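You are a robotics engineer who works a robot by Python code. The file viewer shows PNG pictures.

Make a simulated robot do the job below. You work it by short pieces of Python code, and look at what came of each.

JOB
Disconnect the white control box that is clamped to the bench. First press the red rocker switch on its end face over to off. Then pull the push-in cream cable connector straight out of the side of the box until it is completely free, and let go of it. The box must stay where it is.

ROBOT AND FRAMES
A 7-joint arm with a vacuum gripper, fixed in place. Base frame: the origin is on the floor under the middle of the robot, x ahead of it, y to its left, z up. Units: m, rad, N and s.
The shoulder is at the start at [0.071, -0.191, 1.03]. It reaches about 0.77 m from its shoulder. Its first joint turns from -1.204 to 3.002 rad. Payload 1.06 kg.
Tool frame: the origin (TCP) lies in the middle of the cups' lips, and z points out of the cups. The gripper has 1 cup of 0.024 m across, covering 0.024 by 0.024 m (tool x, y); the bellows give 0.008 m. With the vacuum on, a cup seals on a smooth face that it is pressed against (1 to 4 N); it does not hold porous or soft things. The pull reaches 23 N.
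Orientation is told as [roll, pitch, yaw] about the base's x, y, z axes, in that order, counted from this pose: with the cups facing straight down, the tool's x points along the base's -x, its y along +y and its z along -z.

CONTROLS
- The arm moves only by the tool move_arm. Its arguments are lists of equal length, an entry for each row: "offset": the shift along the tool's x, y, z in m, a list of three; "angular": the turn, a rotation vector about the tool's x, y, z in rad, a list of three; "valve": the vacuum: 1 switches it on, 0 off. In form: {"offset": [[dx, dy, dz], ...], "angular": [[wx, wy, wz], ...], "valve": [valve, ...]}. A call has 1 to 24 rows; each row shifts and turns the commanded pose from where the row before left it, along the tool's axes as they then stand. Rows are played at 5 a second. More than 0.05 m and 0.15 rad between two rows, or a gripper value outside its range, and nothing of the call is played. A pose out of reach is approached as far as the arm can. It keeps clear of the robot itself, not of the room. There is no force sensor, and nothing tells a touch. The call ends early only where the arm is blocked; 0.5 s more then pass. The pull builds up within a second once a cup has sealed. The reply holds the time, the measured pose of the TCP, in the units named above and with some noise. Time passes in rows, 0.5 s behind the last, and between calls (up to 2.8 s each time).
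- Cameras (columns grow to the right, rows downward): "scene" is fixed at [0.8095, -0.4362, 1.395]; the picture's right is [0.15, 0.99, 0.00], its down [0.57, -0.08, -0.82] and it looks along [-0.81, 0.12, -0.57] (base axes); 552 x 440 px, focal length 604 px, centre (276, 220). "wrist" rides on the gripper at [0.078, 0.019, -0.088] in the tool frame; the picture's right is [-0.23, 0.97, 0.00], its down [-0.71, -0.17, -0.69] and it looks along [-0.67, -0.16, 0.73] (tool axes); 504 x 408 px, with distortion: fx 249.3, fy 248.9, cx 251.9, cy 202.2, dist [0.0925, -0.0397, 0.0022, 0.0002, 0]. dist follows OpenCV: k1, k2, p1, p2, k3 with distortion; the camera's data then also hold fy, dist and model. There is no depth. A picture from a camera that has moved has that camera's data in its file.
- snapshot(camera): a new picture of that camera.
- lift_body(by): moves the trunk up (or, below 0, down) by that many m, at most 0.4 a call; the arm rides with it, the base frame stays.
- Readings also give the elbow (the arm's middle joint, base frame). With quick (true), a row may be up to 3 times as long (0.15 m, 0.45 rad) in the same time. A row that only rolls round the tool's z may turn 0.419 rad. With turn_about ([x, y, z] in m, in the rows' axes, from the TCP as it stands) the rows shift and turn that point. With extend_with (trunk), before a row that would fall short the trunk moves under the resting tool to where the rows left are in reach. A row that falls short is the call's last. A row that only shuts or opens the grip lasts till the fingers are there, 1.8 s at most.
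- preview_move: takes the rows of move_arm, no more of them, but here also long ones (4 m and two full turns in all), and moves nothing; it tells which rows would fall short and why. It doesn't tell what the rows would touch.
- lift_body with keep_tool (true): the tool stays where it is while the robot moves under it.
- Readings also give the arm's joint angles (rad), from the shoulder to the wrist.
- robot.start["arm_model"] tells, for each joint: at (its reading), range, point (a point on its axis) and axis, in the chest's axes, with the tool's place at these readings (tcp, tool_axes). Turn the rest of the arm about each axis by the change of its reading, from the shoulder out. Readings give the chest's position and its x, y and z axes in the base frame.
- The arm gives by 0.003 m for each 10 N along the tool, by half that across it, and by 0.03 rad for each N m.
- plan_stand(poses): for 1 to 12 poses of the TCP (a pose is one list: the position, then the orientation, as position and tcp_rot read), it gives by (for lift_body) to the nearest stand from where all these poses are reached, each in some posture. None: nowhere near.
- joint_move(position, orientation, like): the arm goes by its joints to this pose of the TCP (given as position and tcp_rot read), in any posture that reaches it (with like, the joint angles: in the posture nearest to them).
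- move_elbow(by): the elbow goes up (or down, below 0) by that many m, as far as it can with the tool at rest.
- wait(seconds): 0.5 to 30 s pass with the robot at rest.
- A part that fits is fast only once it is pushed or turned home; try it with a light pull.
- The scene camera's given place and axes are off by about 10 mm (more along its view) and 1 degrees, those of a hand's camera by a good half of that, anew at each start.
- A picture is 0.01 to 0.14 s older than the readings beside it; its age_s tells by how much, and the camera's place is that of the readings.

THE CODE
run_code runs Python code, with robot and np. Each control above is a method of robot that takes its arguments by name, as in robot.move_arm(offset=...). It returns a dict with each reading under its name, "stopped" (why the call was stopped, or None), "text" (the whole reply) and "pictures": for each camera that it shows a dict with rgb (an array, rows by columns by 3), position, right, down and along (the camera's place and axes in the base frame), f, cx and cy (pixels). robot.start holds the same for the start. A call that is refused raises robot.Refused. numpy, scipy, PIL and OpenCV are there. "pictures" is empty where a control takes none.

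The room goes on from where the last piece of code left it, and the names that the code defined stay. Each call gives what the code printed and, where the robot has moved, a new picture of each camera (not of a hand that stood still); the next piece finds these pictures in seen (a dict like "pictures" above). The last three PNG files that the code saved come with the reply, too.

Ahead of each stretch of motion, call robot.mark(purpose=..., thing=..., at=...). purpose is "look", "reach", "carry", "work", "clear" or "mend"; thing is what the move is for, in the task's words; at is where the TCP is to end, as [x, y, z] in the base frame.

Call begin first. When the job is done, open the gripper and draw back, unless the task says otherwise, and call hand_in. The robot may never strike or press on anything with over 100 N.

Request:
begin()

```text
The code runs in /workdir/runs/start0.
time_s: 0.0
position: [0.2462, -0.2684, 1.0845]
tcp_rot: [-0.001, 0.0, 0.0]
joint angles: [0.592, 1.909, 0.66, 2.087, -0.883, 1.948, -2.379]
elbow: [0.0899, -0.4688, 1.1476]
trunk travel left (down, up): [-0.325, 0.167]
chest position: [0.0537, 0.0005, 1.0412]
chest axes: [[0.8535, 0.0003, -0.5212], [-0.0004, 1.0, 0.0], [0.5212, 0.0002, 0.8535]]
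at 0 s; pictures: scene, wrist
```

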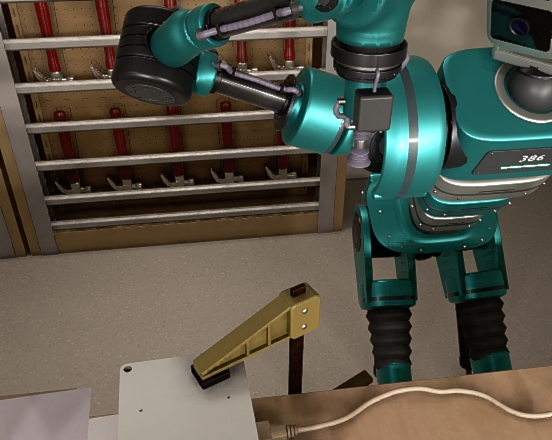

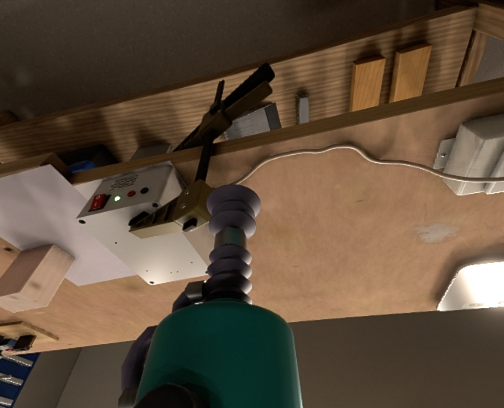

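```python
from PIL import Image
import cv2
s=robot.start
print({k:v for k,v in s.items() if k not in('pictures',)})
for n,p in s['pictures'].items():
    print(n,{k:v for k,v in p.items() if k!='rgb'})
def up(p,name,box=None,k=3):
    im=Image.fromarray(p['rgb'])
    if box: im=im.crop(box)
    im=im.resize((im.width*k,im.height*k),Image.BICUBIC); im.save(name)
up(s['pictures']['scene'],'a.png',(60,260,420,440),4)
up(s['pictures']['wrist'],'b.png',(50,130,290,310),5)
```

```text
{'stopped': None, 'text': 'time_s: 0.0\nposition: [0.2462, -0.2684, 1.0845]\ntcp_rot: [-0.001, 0.0, 0.0]\njoint angles: [0.592, 1.909, 0.66, 2.087, -0.883, 1.948, -2.379]\nelbow: [0.0899, -0.4688, 1.1476]\ntrunk travel left (down, up): [-0.325, 0.167]\nchest position: [0.0537, 0.0005, 1.0412]\nchest axes: [[0.8535, 0.0003, -0.5212], [-0.0004, 1.0, 0.0], [0.5212, 0.0002, 0.8535]]', 'time_s': 0.0, 'position': [0.2462, -0.2684, 1.0845], 'tcp_rot': [-0.001, 0.0, 0.0], 'joint angles': [0.592, 1.909, 0.66, 2.087, -0.883, 1.948, -2.379], 'elbow': [0.0899, -0.4688, 1.1476], 'trunk travel left (down, up)': [-0.325, 0.167], 'chest position': [0.0537, 0.0005, 1.0412], 'chest axes': [[0.8535, 0.0003, -0.5212], [-0.0004, 1.0, 0.0], [0.5212, 0.0002, 0.8535]], 'arm_model': {'at': [0.59097, 1.90939, 0.66043, 2.08672, -0.88261, 1.94814, -2.37836], 'range': [[-1.15192, 2.96706], [-0.40143, 2.56563], [-2.56563, 2.56563], [0.03491, 2.51327], [-2.86234, 2.86234], [-2.00713, 2.00713], [-3.00197, 3.00197]], 'point': [[0.02, -0.1244, 0.0], [0.02, -0.1914, 0.0], [0.0033, -0.2768, 0.025], [-0.0262, -0.47, 0.1096], [0.0078, -0.4335, 0.1888], [0.045, -0.2689, 0.2932], [0.0736, -0.2689, 0.2463]], 'axis': [[0.0, -1.0, 0.0], [-0.8304, 0.0, -0.5572], [-0.1851, -0.9432, 0.2758], [-0.9245, 0.2623, 0.2767], [0.3812, 0.6425, 0.6647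], [-0.5899, 0.7227, -0.3603], [0.5213, 0.0, -0.8534]], 'slides': [False, False, False, False, False, False, False], 'tcp': [0.1404, -0.2689, 0.1371], 'tool_axes': [[-0.8534, 0.0002, -0.5213], [0.0001, 1.0, 0.0001], [0.5213, 0.0, -0.8534]]}}
scene {'position': array([ 0.8095, -0.4362,  1.395 ]), 'right': array([0.1474, 0.9891, 0.    ]), 'down': array([ 0.5683, -0.0847, -0.8184]), 'along': array([-0.8095,  0.1207, -0.5746]), 'f': 604.4, 'cx': 276.0, 'cy': 220.0, 'age_s': 0.101}
wrist {'position': array([ 0.1675, -0.2509,  1.1709]), 'right': array([2.355e-01, 9.719e-01, 7.000e-04]), 'down': array([ 0.7067, -0.1717,  0.6863]), 'along': array([ 0.6671, -0.1611, -0.7273]), 'f': 249.3, 'cx': 251.9, 'cy': 202.2, 'fy': 248.9, 'dist': array([ 0.0925, -0.0397,  0.0022,  0.0002,  0.    ]), 'model': 'radial', 'age_s': 0.124}
at 0 s; pictures: a.png, b.png
```

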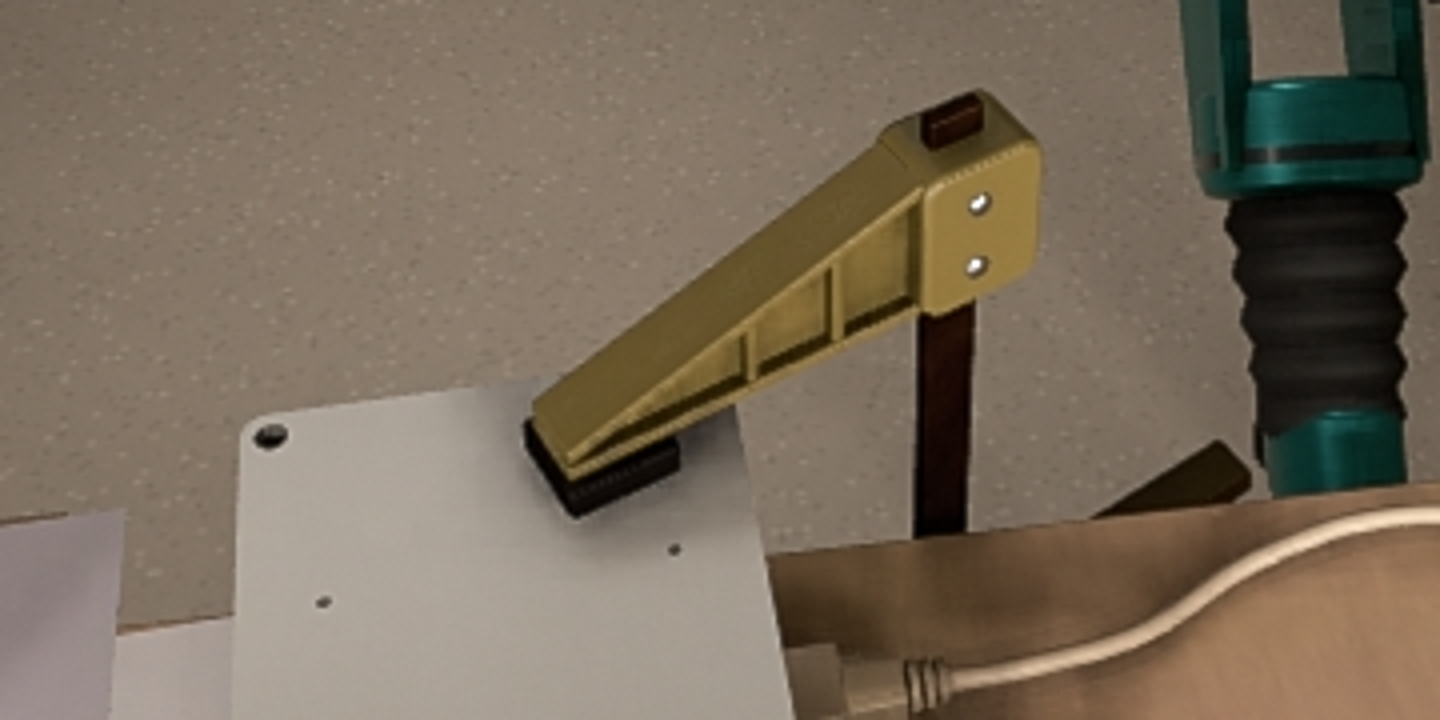

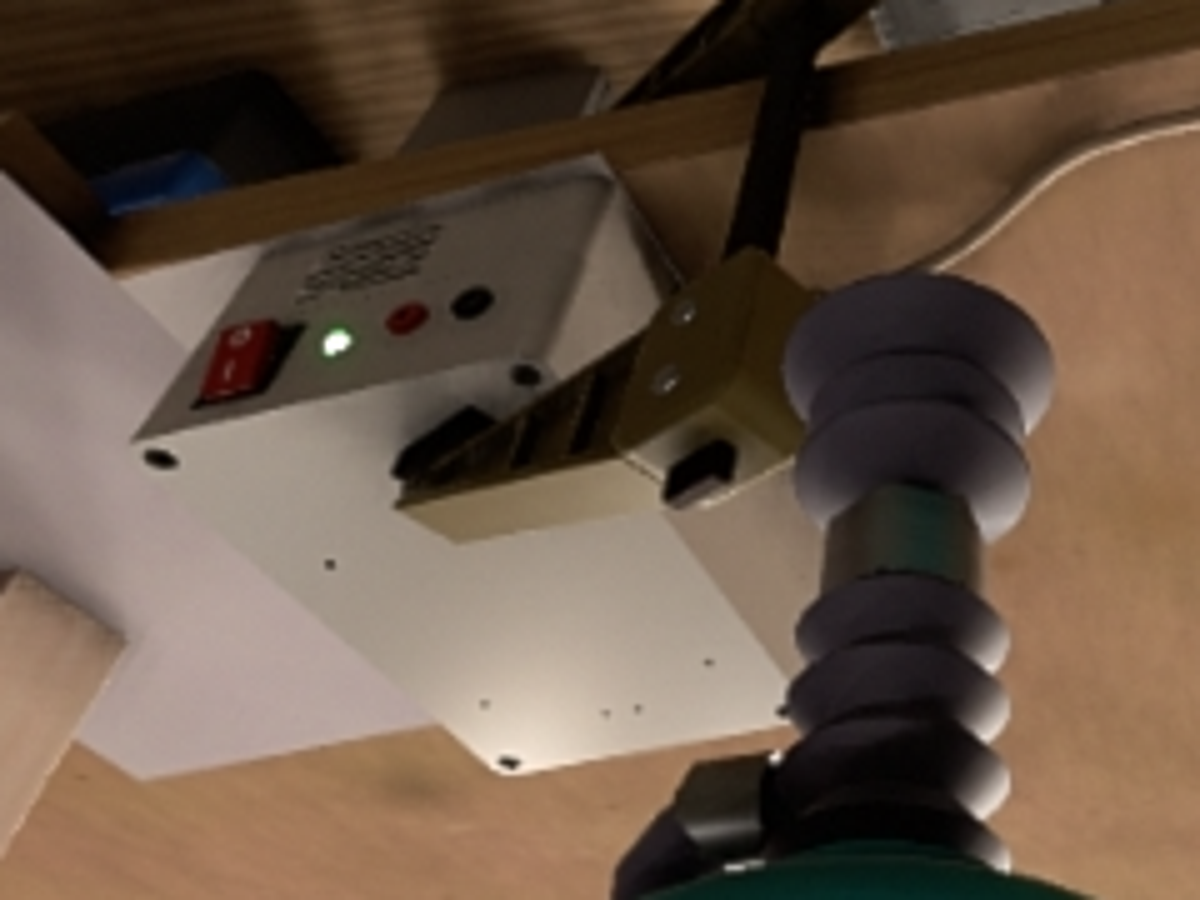

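```python
from scipy.spatial.transform import Rotation as Rot
def ray(p,uv):
    u,v=uv
    if 'dist' in p:
        K=np.array([[p['f'],0,p['cx']],[0,p['fy'],p['cy']],[0,0,1.]])
        x,y=cv2.undistortPoints(np.array([[[u,v]]],float),K,np.array(p['dist'])).ravel()
    else: x,y=(u-p['cx'])/p['f'],(v-p['cy'])/p['f']
    d=x*np.array(p['right'])+y*np.array(p['down'])+np.array(p['along'])
    return np.array(p['position']),d/np.linalg.norm(d)
def proj(p,X):
    d=np.array(X,float)-p['position']
    c=np.array([d@p['right'],d@p['down'],d@p['along']])
    if 'dist' in p:
        K=np.array([[p['f'],0,p['cx']],[0,p['fy'],p['cy']],[0,0,1.]])
        return cv2.projectPoints(c[None],np.zeros(3),np.zeros(3),K,np.array(p['dist']))[0].ravel()
    return np.array([p['cx']+p['f']*c[0]/c[2],p['cy']+p['f']*c[1]/c[2]])
def tri(obs):
    A=np.zeros((3,3));b=np.zeros(3);rs=[ray(p,uv) for p,uv in obs]
    for o,d in rs:
        M=np.eye(3)-np.outer(d,d);A+=M;b+=M@o
    X=np.linalg.solve(A,b)
    return X.round(4),[round(float(np.linalg.norm(np.cross(X-o,d))),4) for o,d in rs]
def onplane(p,uv,n,c):
    o,d=ray(p,uv);n=np.array(n,float);return (o+d*(c-o@n)/(d@n)).round(4)
S0=s['pictures']['scene'];W0=s['pictures']['wrist']
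sa=lambda x,y:(60+(x+.5)/4-.5,260+(y+.5)/4-.5)
wb=lambda x,y:(50+(x+.5)/5-.5,130+(y+.5)/5-.5)
for n,a,b in [('screw',(270,436),(160,459)),('dot',(323,602),(330,565)),('bartop',(952,108),(697,487)),('clamp tip',(535,403),(400,507)),('clamptip2',(570,455),(458,543))]:
    print(n,tri([(S0,sa(*a)),(W0,wb(*b))]))
up(S0,'a.png',(220,380,400,440),8)
up(W0,'b.png',(70,160,190,230),10)
up(W0,'c.png',None,3)
```

```text
screw (array([ 0.3719, -0.5323,  0.9251]), [0.0109, 0.0109])
dot (array([ 0.4261, -0.5176,  0.9249]), [0.0106, 0.0106])
bartop (array([ 0.3535, -0.3555,  0.9914]), [0.0097, 0.0097])
clamp tip (array([ 0.3894, -0.465 ,  0.9434]), [0.0103, 0.0103])
clamptip2 (array([ 0.4072, -0.4578,  0.9435]), [0.0108, 0.0108])
at 0 s; pictures: a.png, b.png, c.png
```

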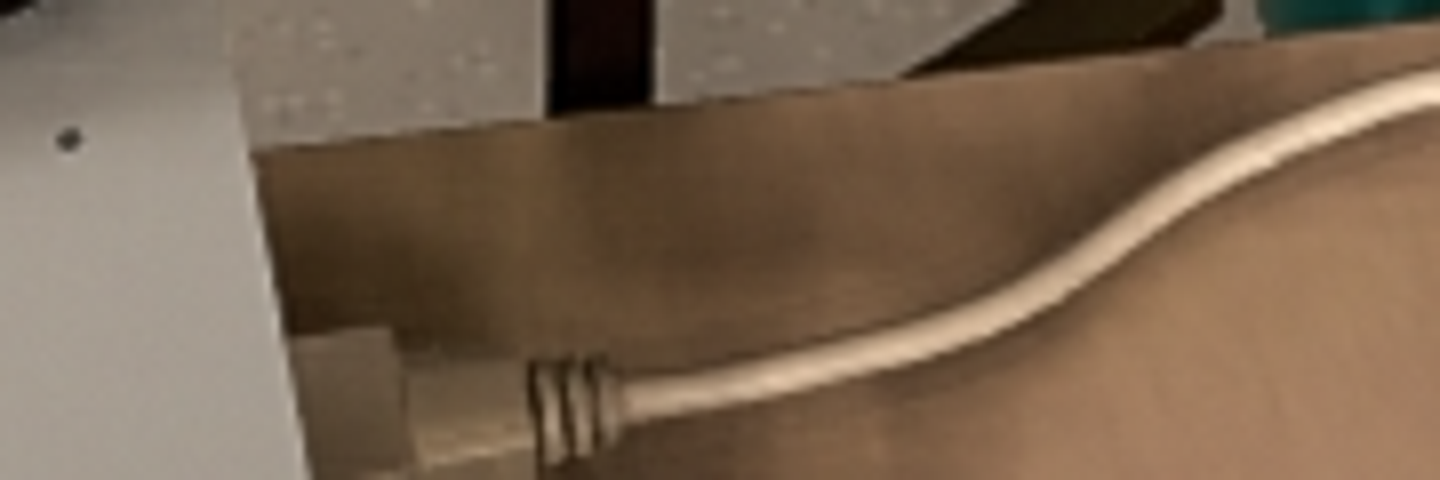

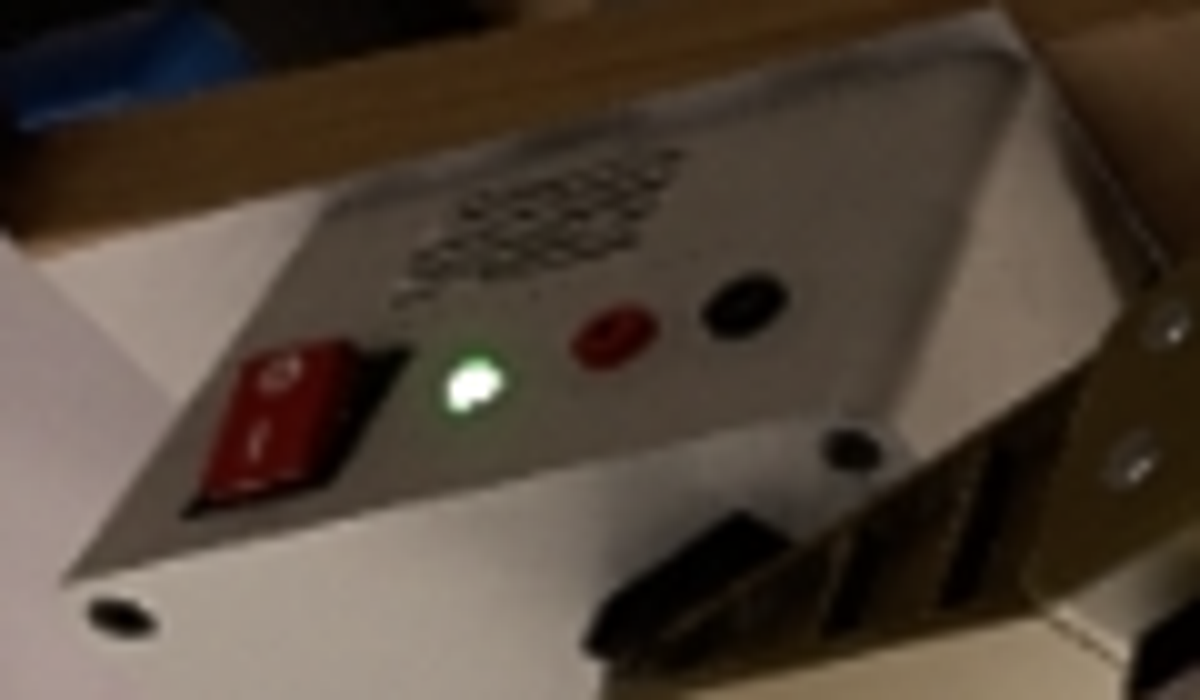

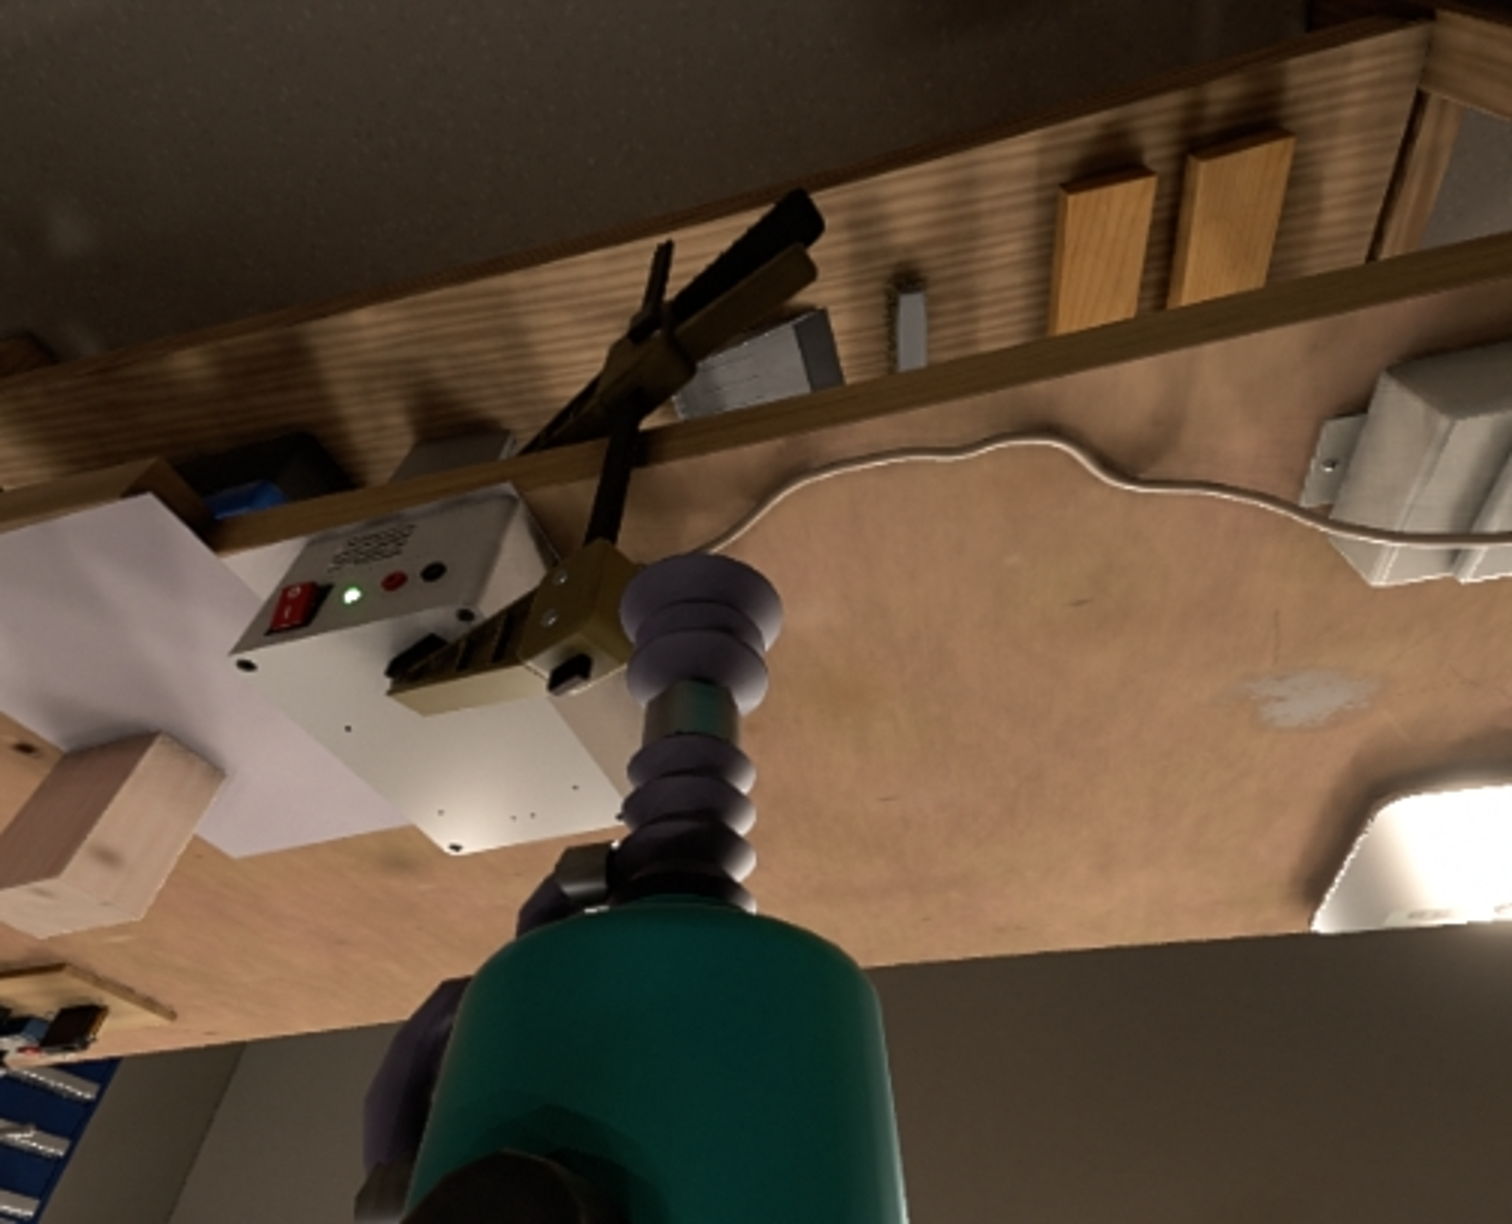

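```python
wc=lambda x,y:(70+(x+.5)/10-.5,160+(y+.5)/10-.5)
for zt in (0.915,0.925,0.935):
    pts=[onplane(W0,wb(*q),[0,0,1],zt) for q in [(160,459),(527,375),(509,763),(783,711)]]
    print(zt,pts)
zt=0.925
A=onplane(W0,wc(65,582),[0,0,1],zt);B=onplane(W0,wc(830,410),[0,0,1],zt)
print(A,B)
e=(B-A)/np.linalg.norm(B-A);n=np.array([e[1],-e[0],0]);print(n)
for nm,q in dict(led=(474,385),red=(614,337),blk=(745,307),bz1=(183,518),bz2=(412,348),bz3=(325,485),O=(282,372),I=(258,440),botR=(1025,65),botL=(325,215)).items():
    print(nm,onplane(W0,wc(*q),n,n@A))
R0=np.diag([-1.,1,-1])
def RR(rpy): return Rot.from_euler('xyz',rpy).as_matrix()@R0
def rpy(R): return Rot.from_matrix(R@R0.T).as_euler('xyz')
def rows_from(p0,Ra,poses):
    off=[];ang=[];p=np.array(p0,float);R=Ra
    for q,Q in poses:
        off.append((R.T@(np.array(q)-p)).tolist());ang.append(Rot.from_matrix(R.T@Q).as_rotvec().tolist());p=np.array(q);R=Q
    return off,ang
def line(p0,Ra,p1,Rb,step=0.035,astep=0.11,n=None):
    p0=np.array(p0,float);p1=np.array(p1,float);rv=Rot.from_matrix(Ra.T@Rb).as_rotvec()
    if n is None: n=max(1,int(np.ceil(max(np.linalg.norm(p1-p0)/step,np.linalg.norm(rv)/astep))))
    return [(p0+(p1-p0)*t,Ra@Rot.from_rotvec(rv*t).as_matrix()) for t in np.arange(1,n+1)/n]
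P=np.array(s['position']);Rc=RR(s['tcp_rot'])
poses=line(P,Rc,[0.27,-0.45,1.0],RR([0,-0.6,0]))
poses+=line(*poses[-1],[0.30,-0.51,0.92],RR([0,-1.1,0]))
poses+=line(*poses[-1],[0.36,-0.51,0.88],RR([0,-1.1,0]))
o,a=rows_from(P,Rc,poses)
print(robot.preview_move(offset=o,angular=a,valve=[0]*len(o))['text'])
```

```text
0.915 [array([ 0.3804, -0.5594,  0.915 ]), array([ 0.3744, -0.441 ,  0.915 ]), array([ 0.5653, -0.5499,  0.915 ]), array([ 0.5576, -0.434 ,  0.915 ])]
0.925 [array([ 0.3721, -0.5474,  0.925 ]), array([ 0.3663, -0.4336,  0.925 ]), array([ 0.5497, -0.5382,  0.925 ]), array([ 0.5424, -0.4269,  0.925 ])]
0.935 [array([ 0.3638, -0.5353,  0.935 ]), array([ 0.3582, -0.4261,  0.935 ]), array([ 0.5342, -0.5265,  0.935 ]), array([ 0.5271, -0.4197,  0.935 ])]
[ 0.3638 -0.5494  0.925 ] [ 0.3588 -0.433   0.925 ]
[0.99907869 0.04291575 0.        ]
led [ 0.3615 -0.497   0.9005]
red [ 0.3607 -0.4762  0.8966]
blk [ 0.3598 -0.4554  0.8967]
bz1 [ 0.3632 -0.5356  0.9164]
bz2 [ 0.3622 -0.5131  0.8874]
bz3 [ 0.3622 -0.5132  0.9163]
O [ 0.3632 -0.5357  0.8857]
I [ 0.363  -0.5314  0.9018]
botR [ 0.3584 -0.4239  0.8493]
botL [ 0.3638 -0.5497  0.8432]
would fall short: row 5, 6, 7, 8, 9, 10, 11, 13 (row 5: joint 7 at its end (1 is at the shoulder); short by 0.009 m and 0.017 rad; another posture of the arm reaches the last pose; with extend_with the robot looks for a place from which the rows are in reach)
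at 0 s; pictures: scene, wrist
```

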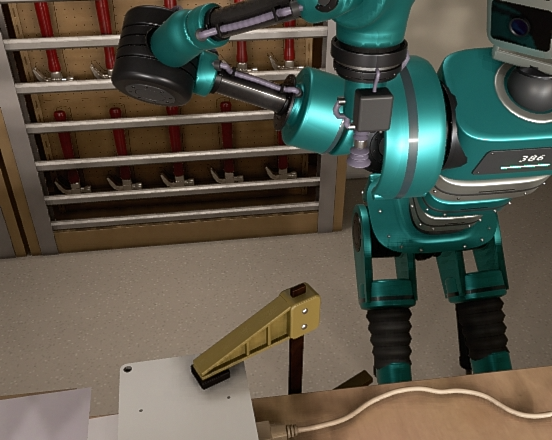

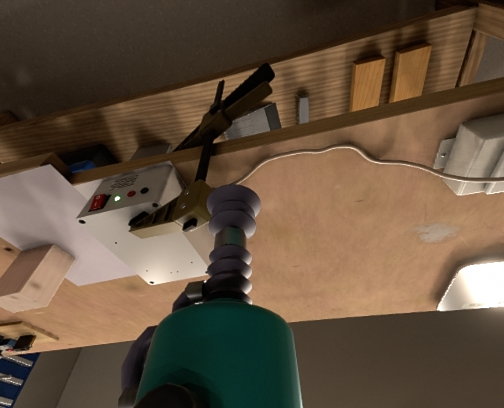

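```python
w3=lambda x,y:((x+.5)/3-.5,(y+.5)/3-.5)
for q in [(220,555),(150,492),(0,532),(515,483),(1500,272),(235,857),(160,735),(1300,505)]:
    print(q,onplane(W0,w3(*q),[0,0,1],0.845))
def Rt(pitch,roll,yaw=0): return RR([0,pitch,yaw])@Rot.from_rotvec([0,0,roll]).as_matrix()
for roll in (0.8,1.2,1.57):
  for pit in (-1.1,-1.3):
    poses=line(P,Rc,[0.27,-0.45,1.0],Rt(pit*0.55,roll*0.6))
    poses+=line(*poses[-1],[0.30,-0.52,0.92],Rt(pit,roll))
    poses+=line(*poses[-1],[0.36,-0.525,0.88],Rt(pit,roll))
    o,a=rows_from(P,Rc,poses)
    print(roll,pit,len(o),robot.preview_move(offset=o,angular=a,valve=[0]*len(o))['text'])
```

```text
(220, 555) [ 0.3588 -0.597   0.845 ]
(150, 492) [ 0.3157 -0.601   0.845 ]
(0, 532) [ 0.3195 -0.6934  0.845 ]
(515, 483) [ 0.3515 -0.4228  0.845 ]
(1500, 272) [0.3545 0.0141 0.845 ]
(235, 857) [ 0.639  -0.8075  0.845 ]
(160, 735) [ 0.4856 -0.7443  0.845 ]
(1300, 505) [ 0.4612 -0.0347  0.845 ]
0.8 -1.1 16 every row is in reach
0.8 -1.3 18 would fall short: row 14, 15, 18 (row 14: joint 1, 7 at its end (1 is at the shoulder); short by 0.009 m and 0.052 rad; another posture of the arm reaches the last pose; with extend_with the robot looks for a place from which the rows are in reach)
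1.2 -1.1 19 every row is in reach
1.2 -1.3 20 every row is in reach
1.57 -1.1 22 every row is in reach
1.57 -1.3 22 every row is in reach
at 0 s; pictures: scene, wrist
```

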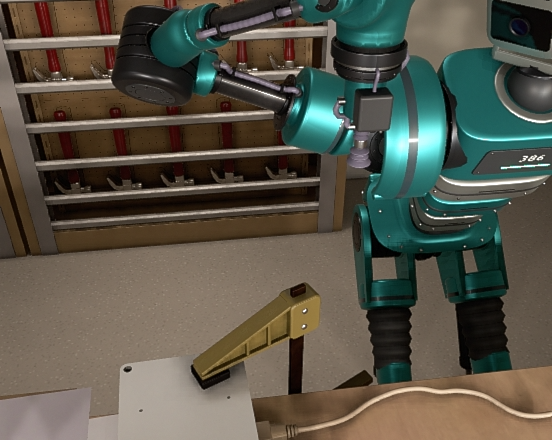

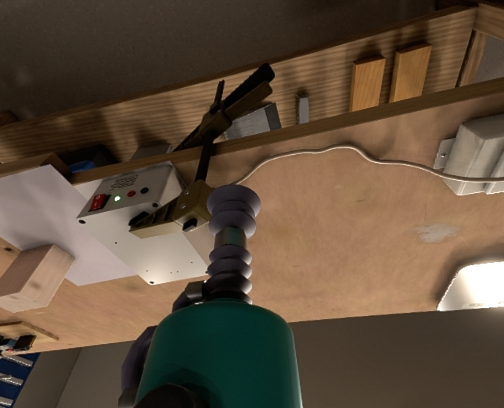

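```python
views=[W0]
def play(poses,valve=0,**kw):
    global P,Rc,last
    o,a=rows_from(P,Rc,poses)
    v=valve if isinstance(valve,list) else [valve]*len(o)
    last=robot.move_arm(offset=o,angular=a,valve=v,**kw)
    P,Rc=np.array(poses[-1][0]),poses[-1][1]
    Rm=RR(last['tcp_rot'])
    print(last['text']);print('pos err',(np.array(last['position'])-P).round(4),'rot err',Rot.from_matrix(Rm@Rc.T).as_rotvec().round(4),'stopped',last['stopped'])
    return last
robot.mark(purpose='reach',thing='red rocker switch',at=[0.315,-0.525,0.905])
r=play(line(P,Rc,[0.275,-0.45,0.99],Rt(-0.68,0.95),step=0.04,astep=0.13))
W1=robot.snapshot(camera='wrist')['pictures']['wrist'];views.append(W1)
up(W1,'a.png',None,3)
```

```text
time_s: 2.8
position: [0.2738, -0.4496, 0.9923]
tcp_rot: [0.585, -0.373, -1.066]
joint angles: [2.084, 2.297, -1.208, 2.094, -1.258, 1.173, -2.368]
elbow: [-0.1083, -0.4378, 1.0448]
joints allow a turn about the tool's z of: [5.76, -0.698]
trunk travel left (down, up): [-0.325, 0.167]
chest position: [0.0544, 0.0002, 1.0391]
chest axes: [[0.8523, 0.0, -0.523], [0.0, 1.0, -0.0001], [0.523, 0.0, 0.8523]]
pos err [-0.0012  0.0004  0.0023] rot err [ 0.0027 -0.0019 -0.0015] stopped None
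at 3 s; pictures: scene, wrist, a.png
```

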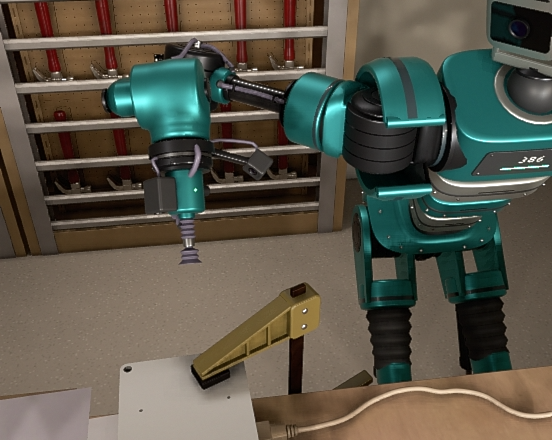

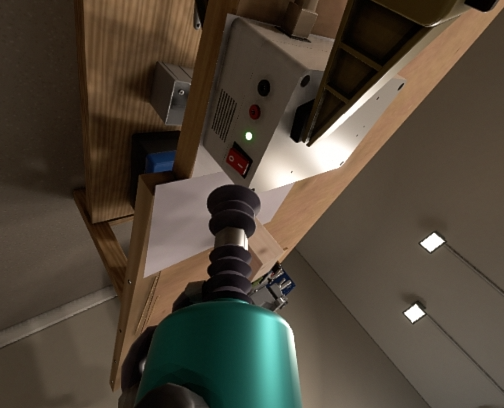

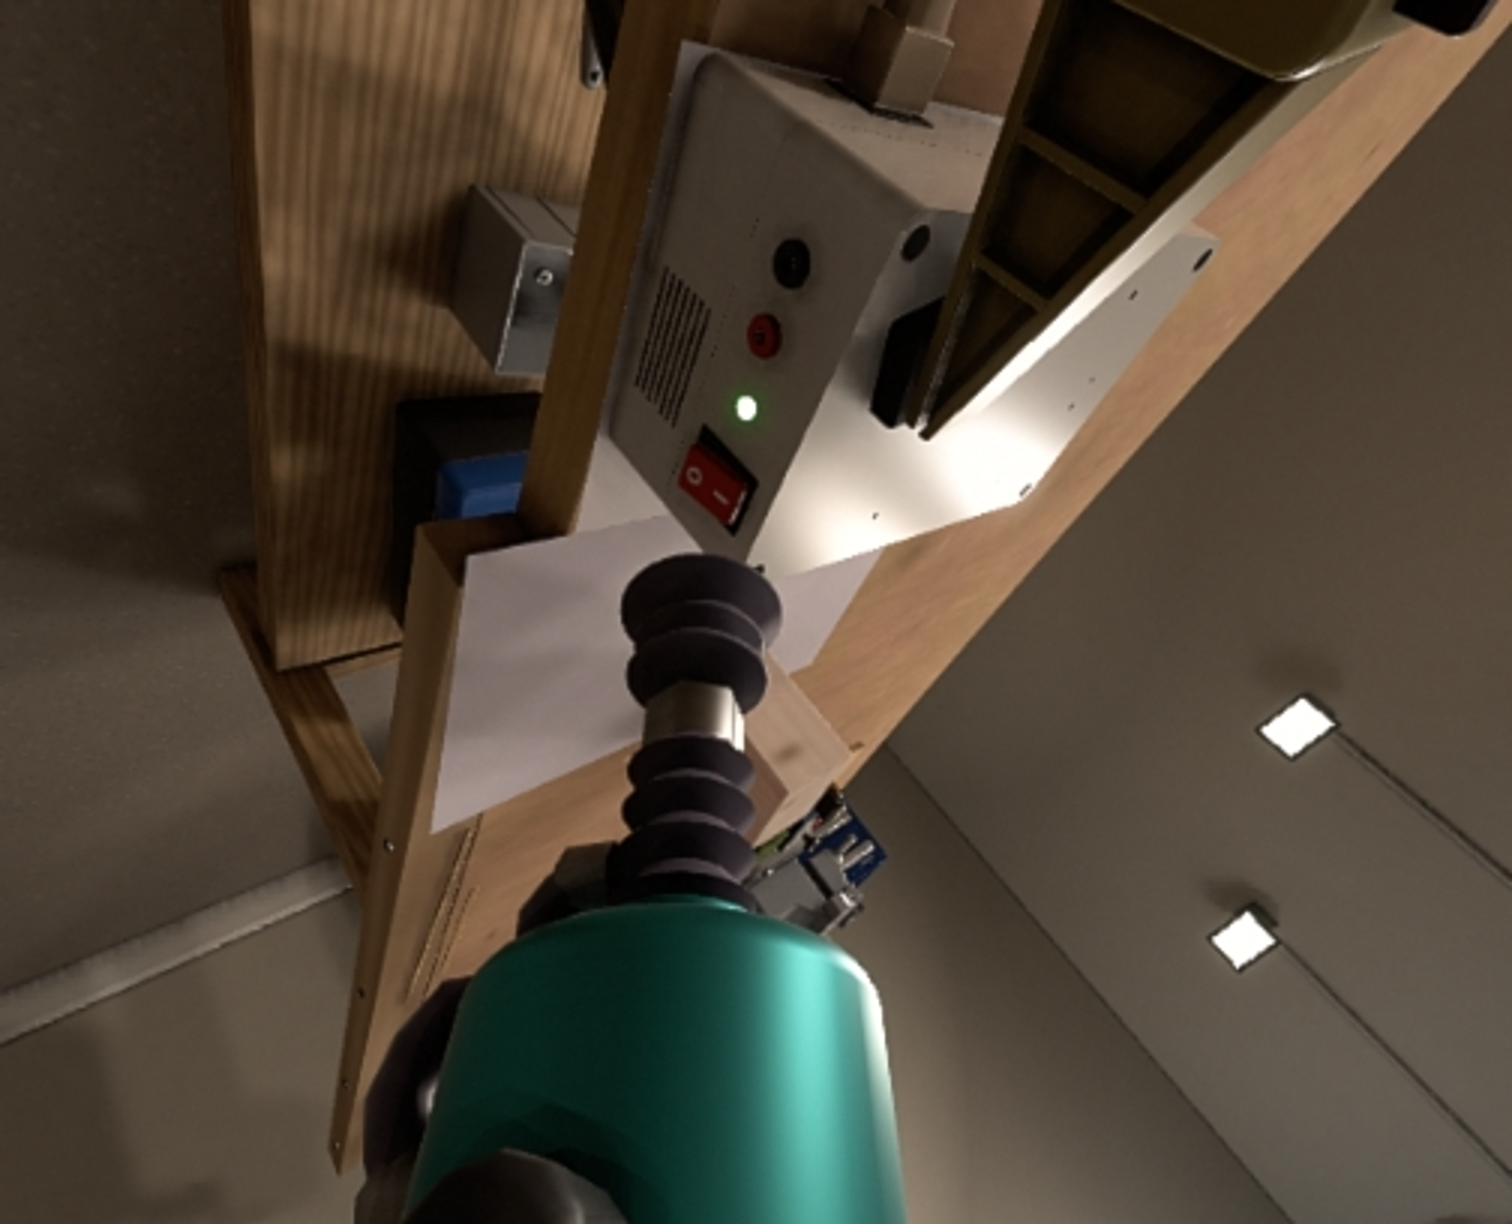

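```python
S1=seen['scene'];T1=(np.array(last['position']),RR(last['tcp_rot']))
print({k:v for k,v in W1.items() if k!='rgb'})
for n,a,b in [('led',wc(474,385),w3(746,408)),('red',wc(614,337),w3(763,336)),('blk',wc(745,307),w3(791,263)),('O',wc(282,372),w3(694,475)),('I',wc(258,440),w3(720,497)),('screwB',wb(527,375),w3(915,242)),('screwC',wb(509,763),w3(1025,489)),('screwD',wb(783,711),w3(1202,260)),('dot',wb(330,565),w3(875,516)),('dot2',wb(709,662),w3(1133,295)),('paper',w3(150,492),w3(467,556)),('paper2',w3(513,483),w3(683,42))]:
    print(n,tri([(W0,a),(W1,b)]))
print(proj(S1,T1[0]))
up(W1,'a.png',(210,125,270,190),14)
up(W1,'b.png',(260,0,340,60),14)
up(S1,'c.png',(130,150,290,280),7)
```

```text
{'position': array([ 0.1952, -0.3757,  1.0407]), 'right': array([0.721 , 0.3701, 0.5858]), 'down': array([-0.2235, -0.6761,  0.7021]), 'along': array([ 0.656 , -0.6371, -0.4048]), 'f': 249.3, 'cx': 251.9, 'cy': 202.2, 'fy': 248.9, 'dist': array([ 0.0925, -0.0397,  0.0022,  0.0002,  0.    ]), 'model': 'radial', 'age_s': 0.124}
led (array([ 0.3483, -0.4784,  0.9145]), [0.0044, 0.0044])
red (array([ 0.3445, -0.4562,  0.9141]), [0.0047, 0.0047])
blk (array([ 0.342 , -0.4358,  0.9161]), [0.0047, 0.0047])
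O (array([ 0.3463, -0.5087,  0.9067]), [0.0043, 0.0043])
I (array([ 0.3502, -0.5101,  0.9164]), [0.0042, 0.0042])
screwB (array([ 0.3511, -0.4182,  0.9389]), [0.0044, 0.0044])
screwC (array([ 0.5297, -0.52  ,  0.935 ]), [0.0043, 0.0043])
screwD (array([ 0.5147, -0.4113,  0.9394]), [0.0045, 0.0045])
dot (array([ 0.4148, -0.5154,  0.9336]), [0.004, 0.004])
dot2 (array([ 0.4846, -0.4259,  0.9374]), [0.0041, 0.0041])
paper (array([ 0.3251, -0.6196,  0.8214]), [0.0046, 0.0046])
paper2 (array([ 0.3353, -0.4098,  0.8654]), [0.0044, 0.0044])
[191.9881298  243.92949505]
at 3 s; pictures: a.png, b.png, c.png
```

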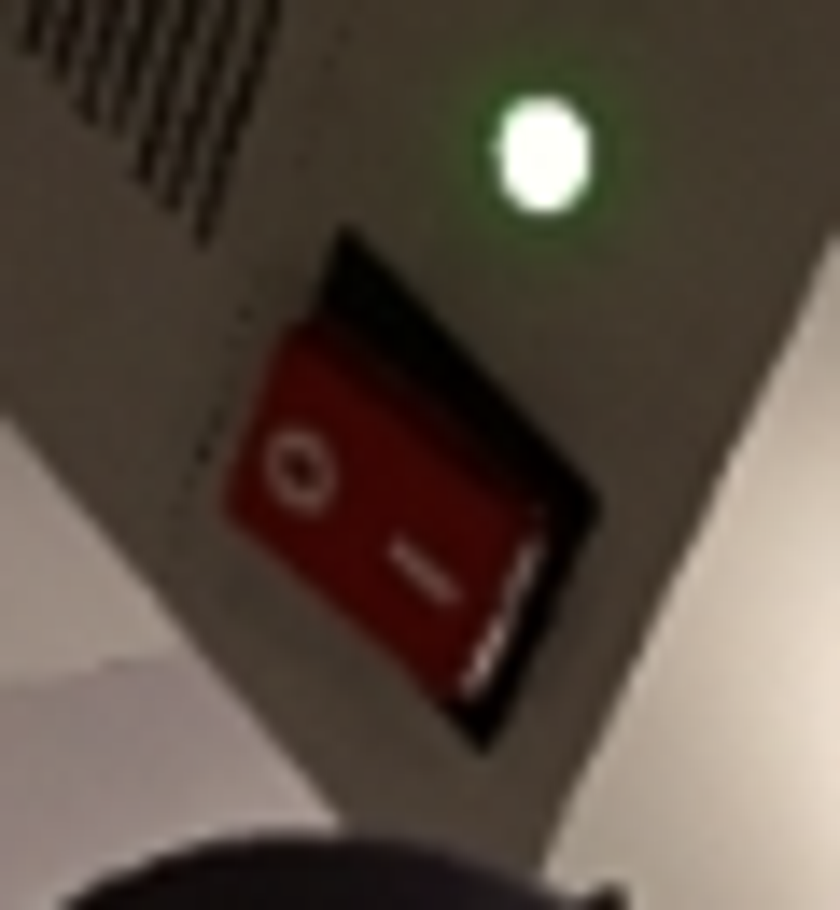

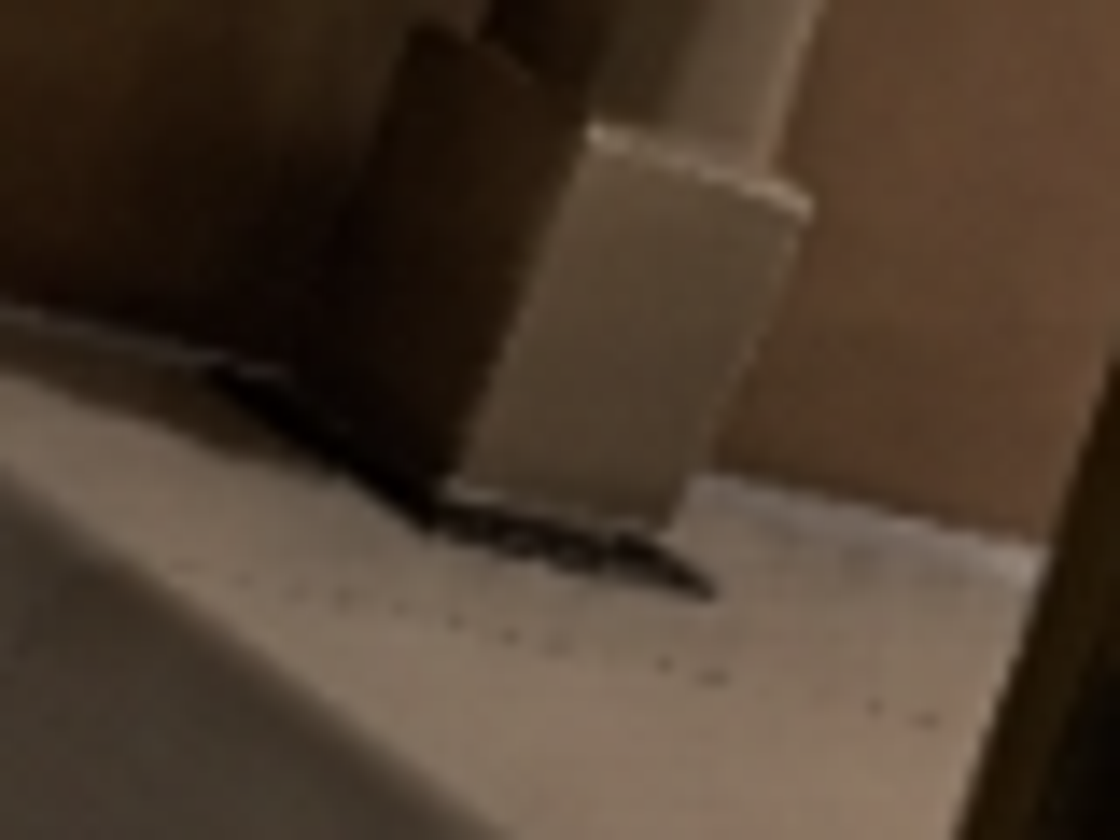

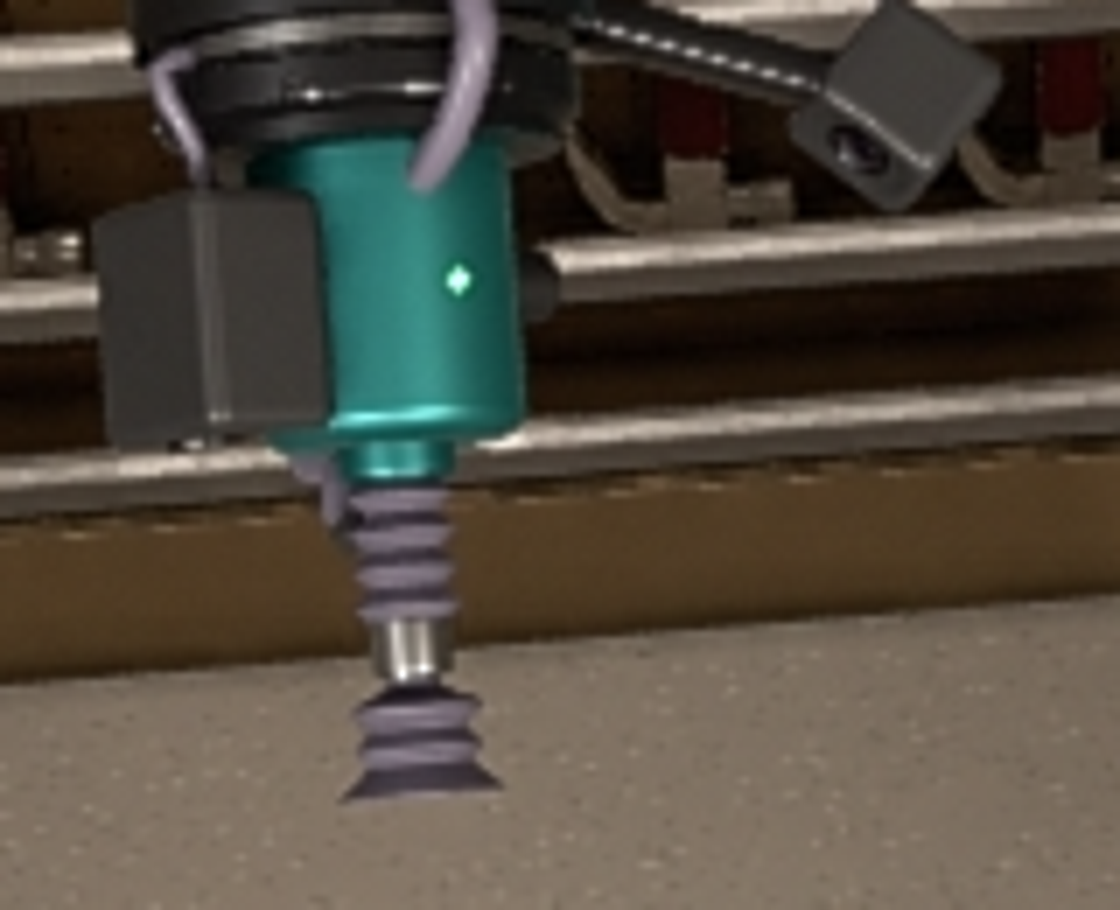

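```python
up(W1,'a.png',(195,175,275,315),9)
up(S0,'b.png',(330,120,400,180),12)
up(S0,'c.png',(110,350,280,440),8)
print(proj(S0,s['position']))
```

```text
[352.57321234 145.93585904]
at 3 s; pictures: a.png, b.png, c.png
```

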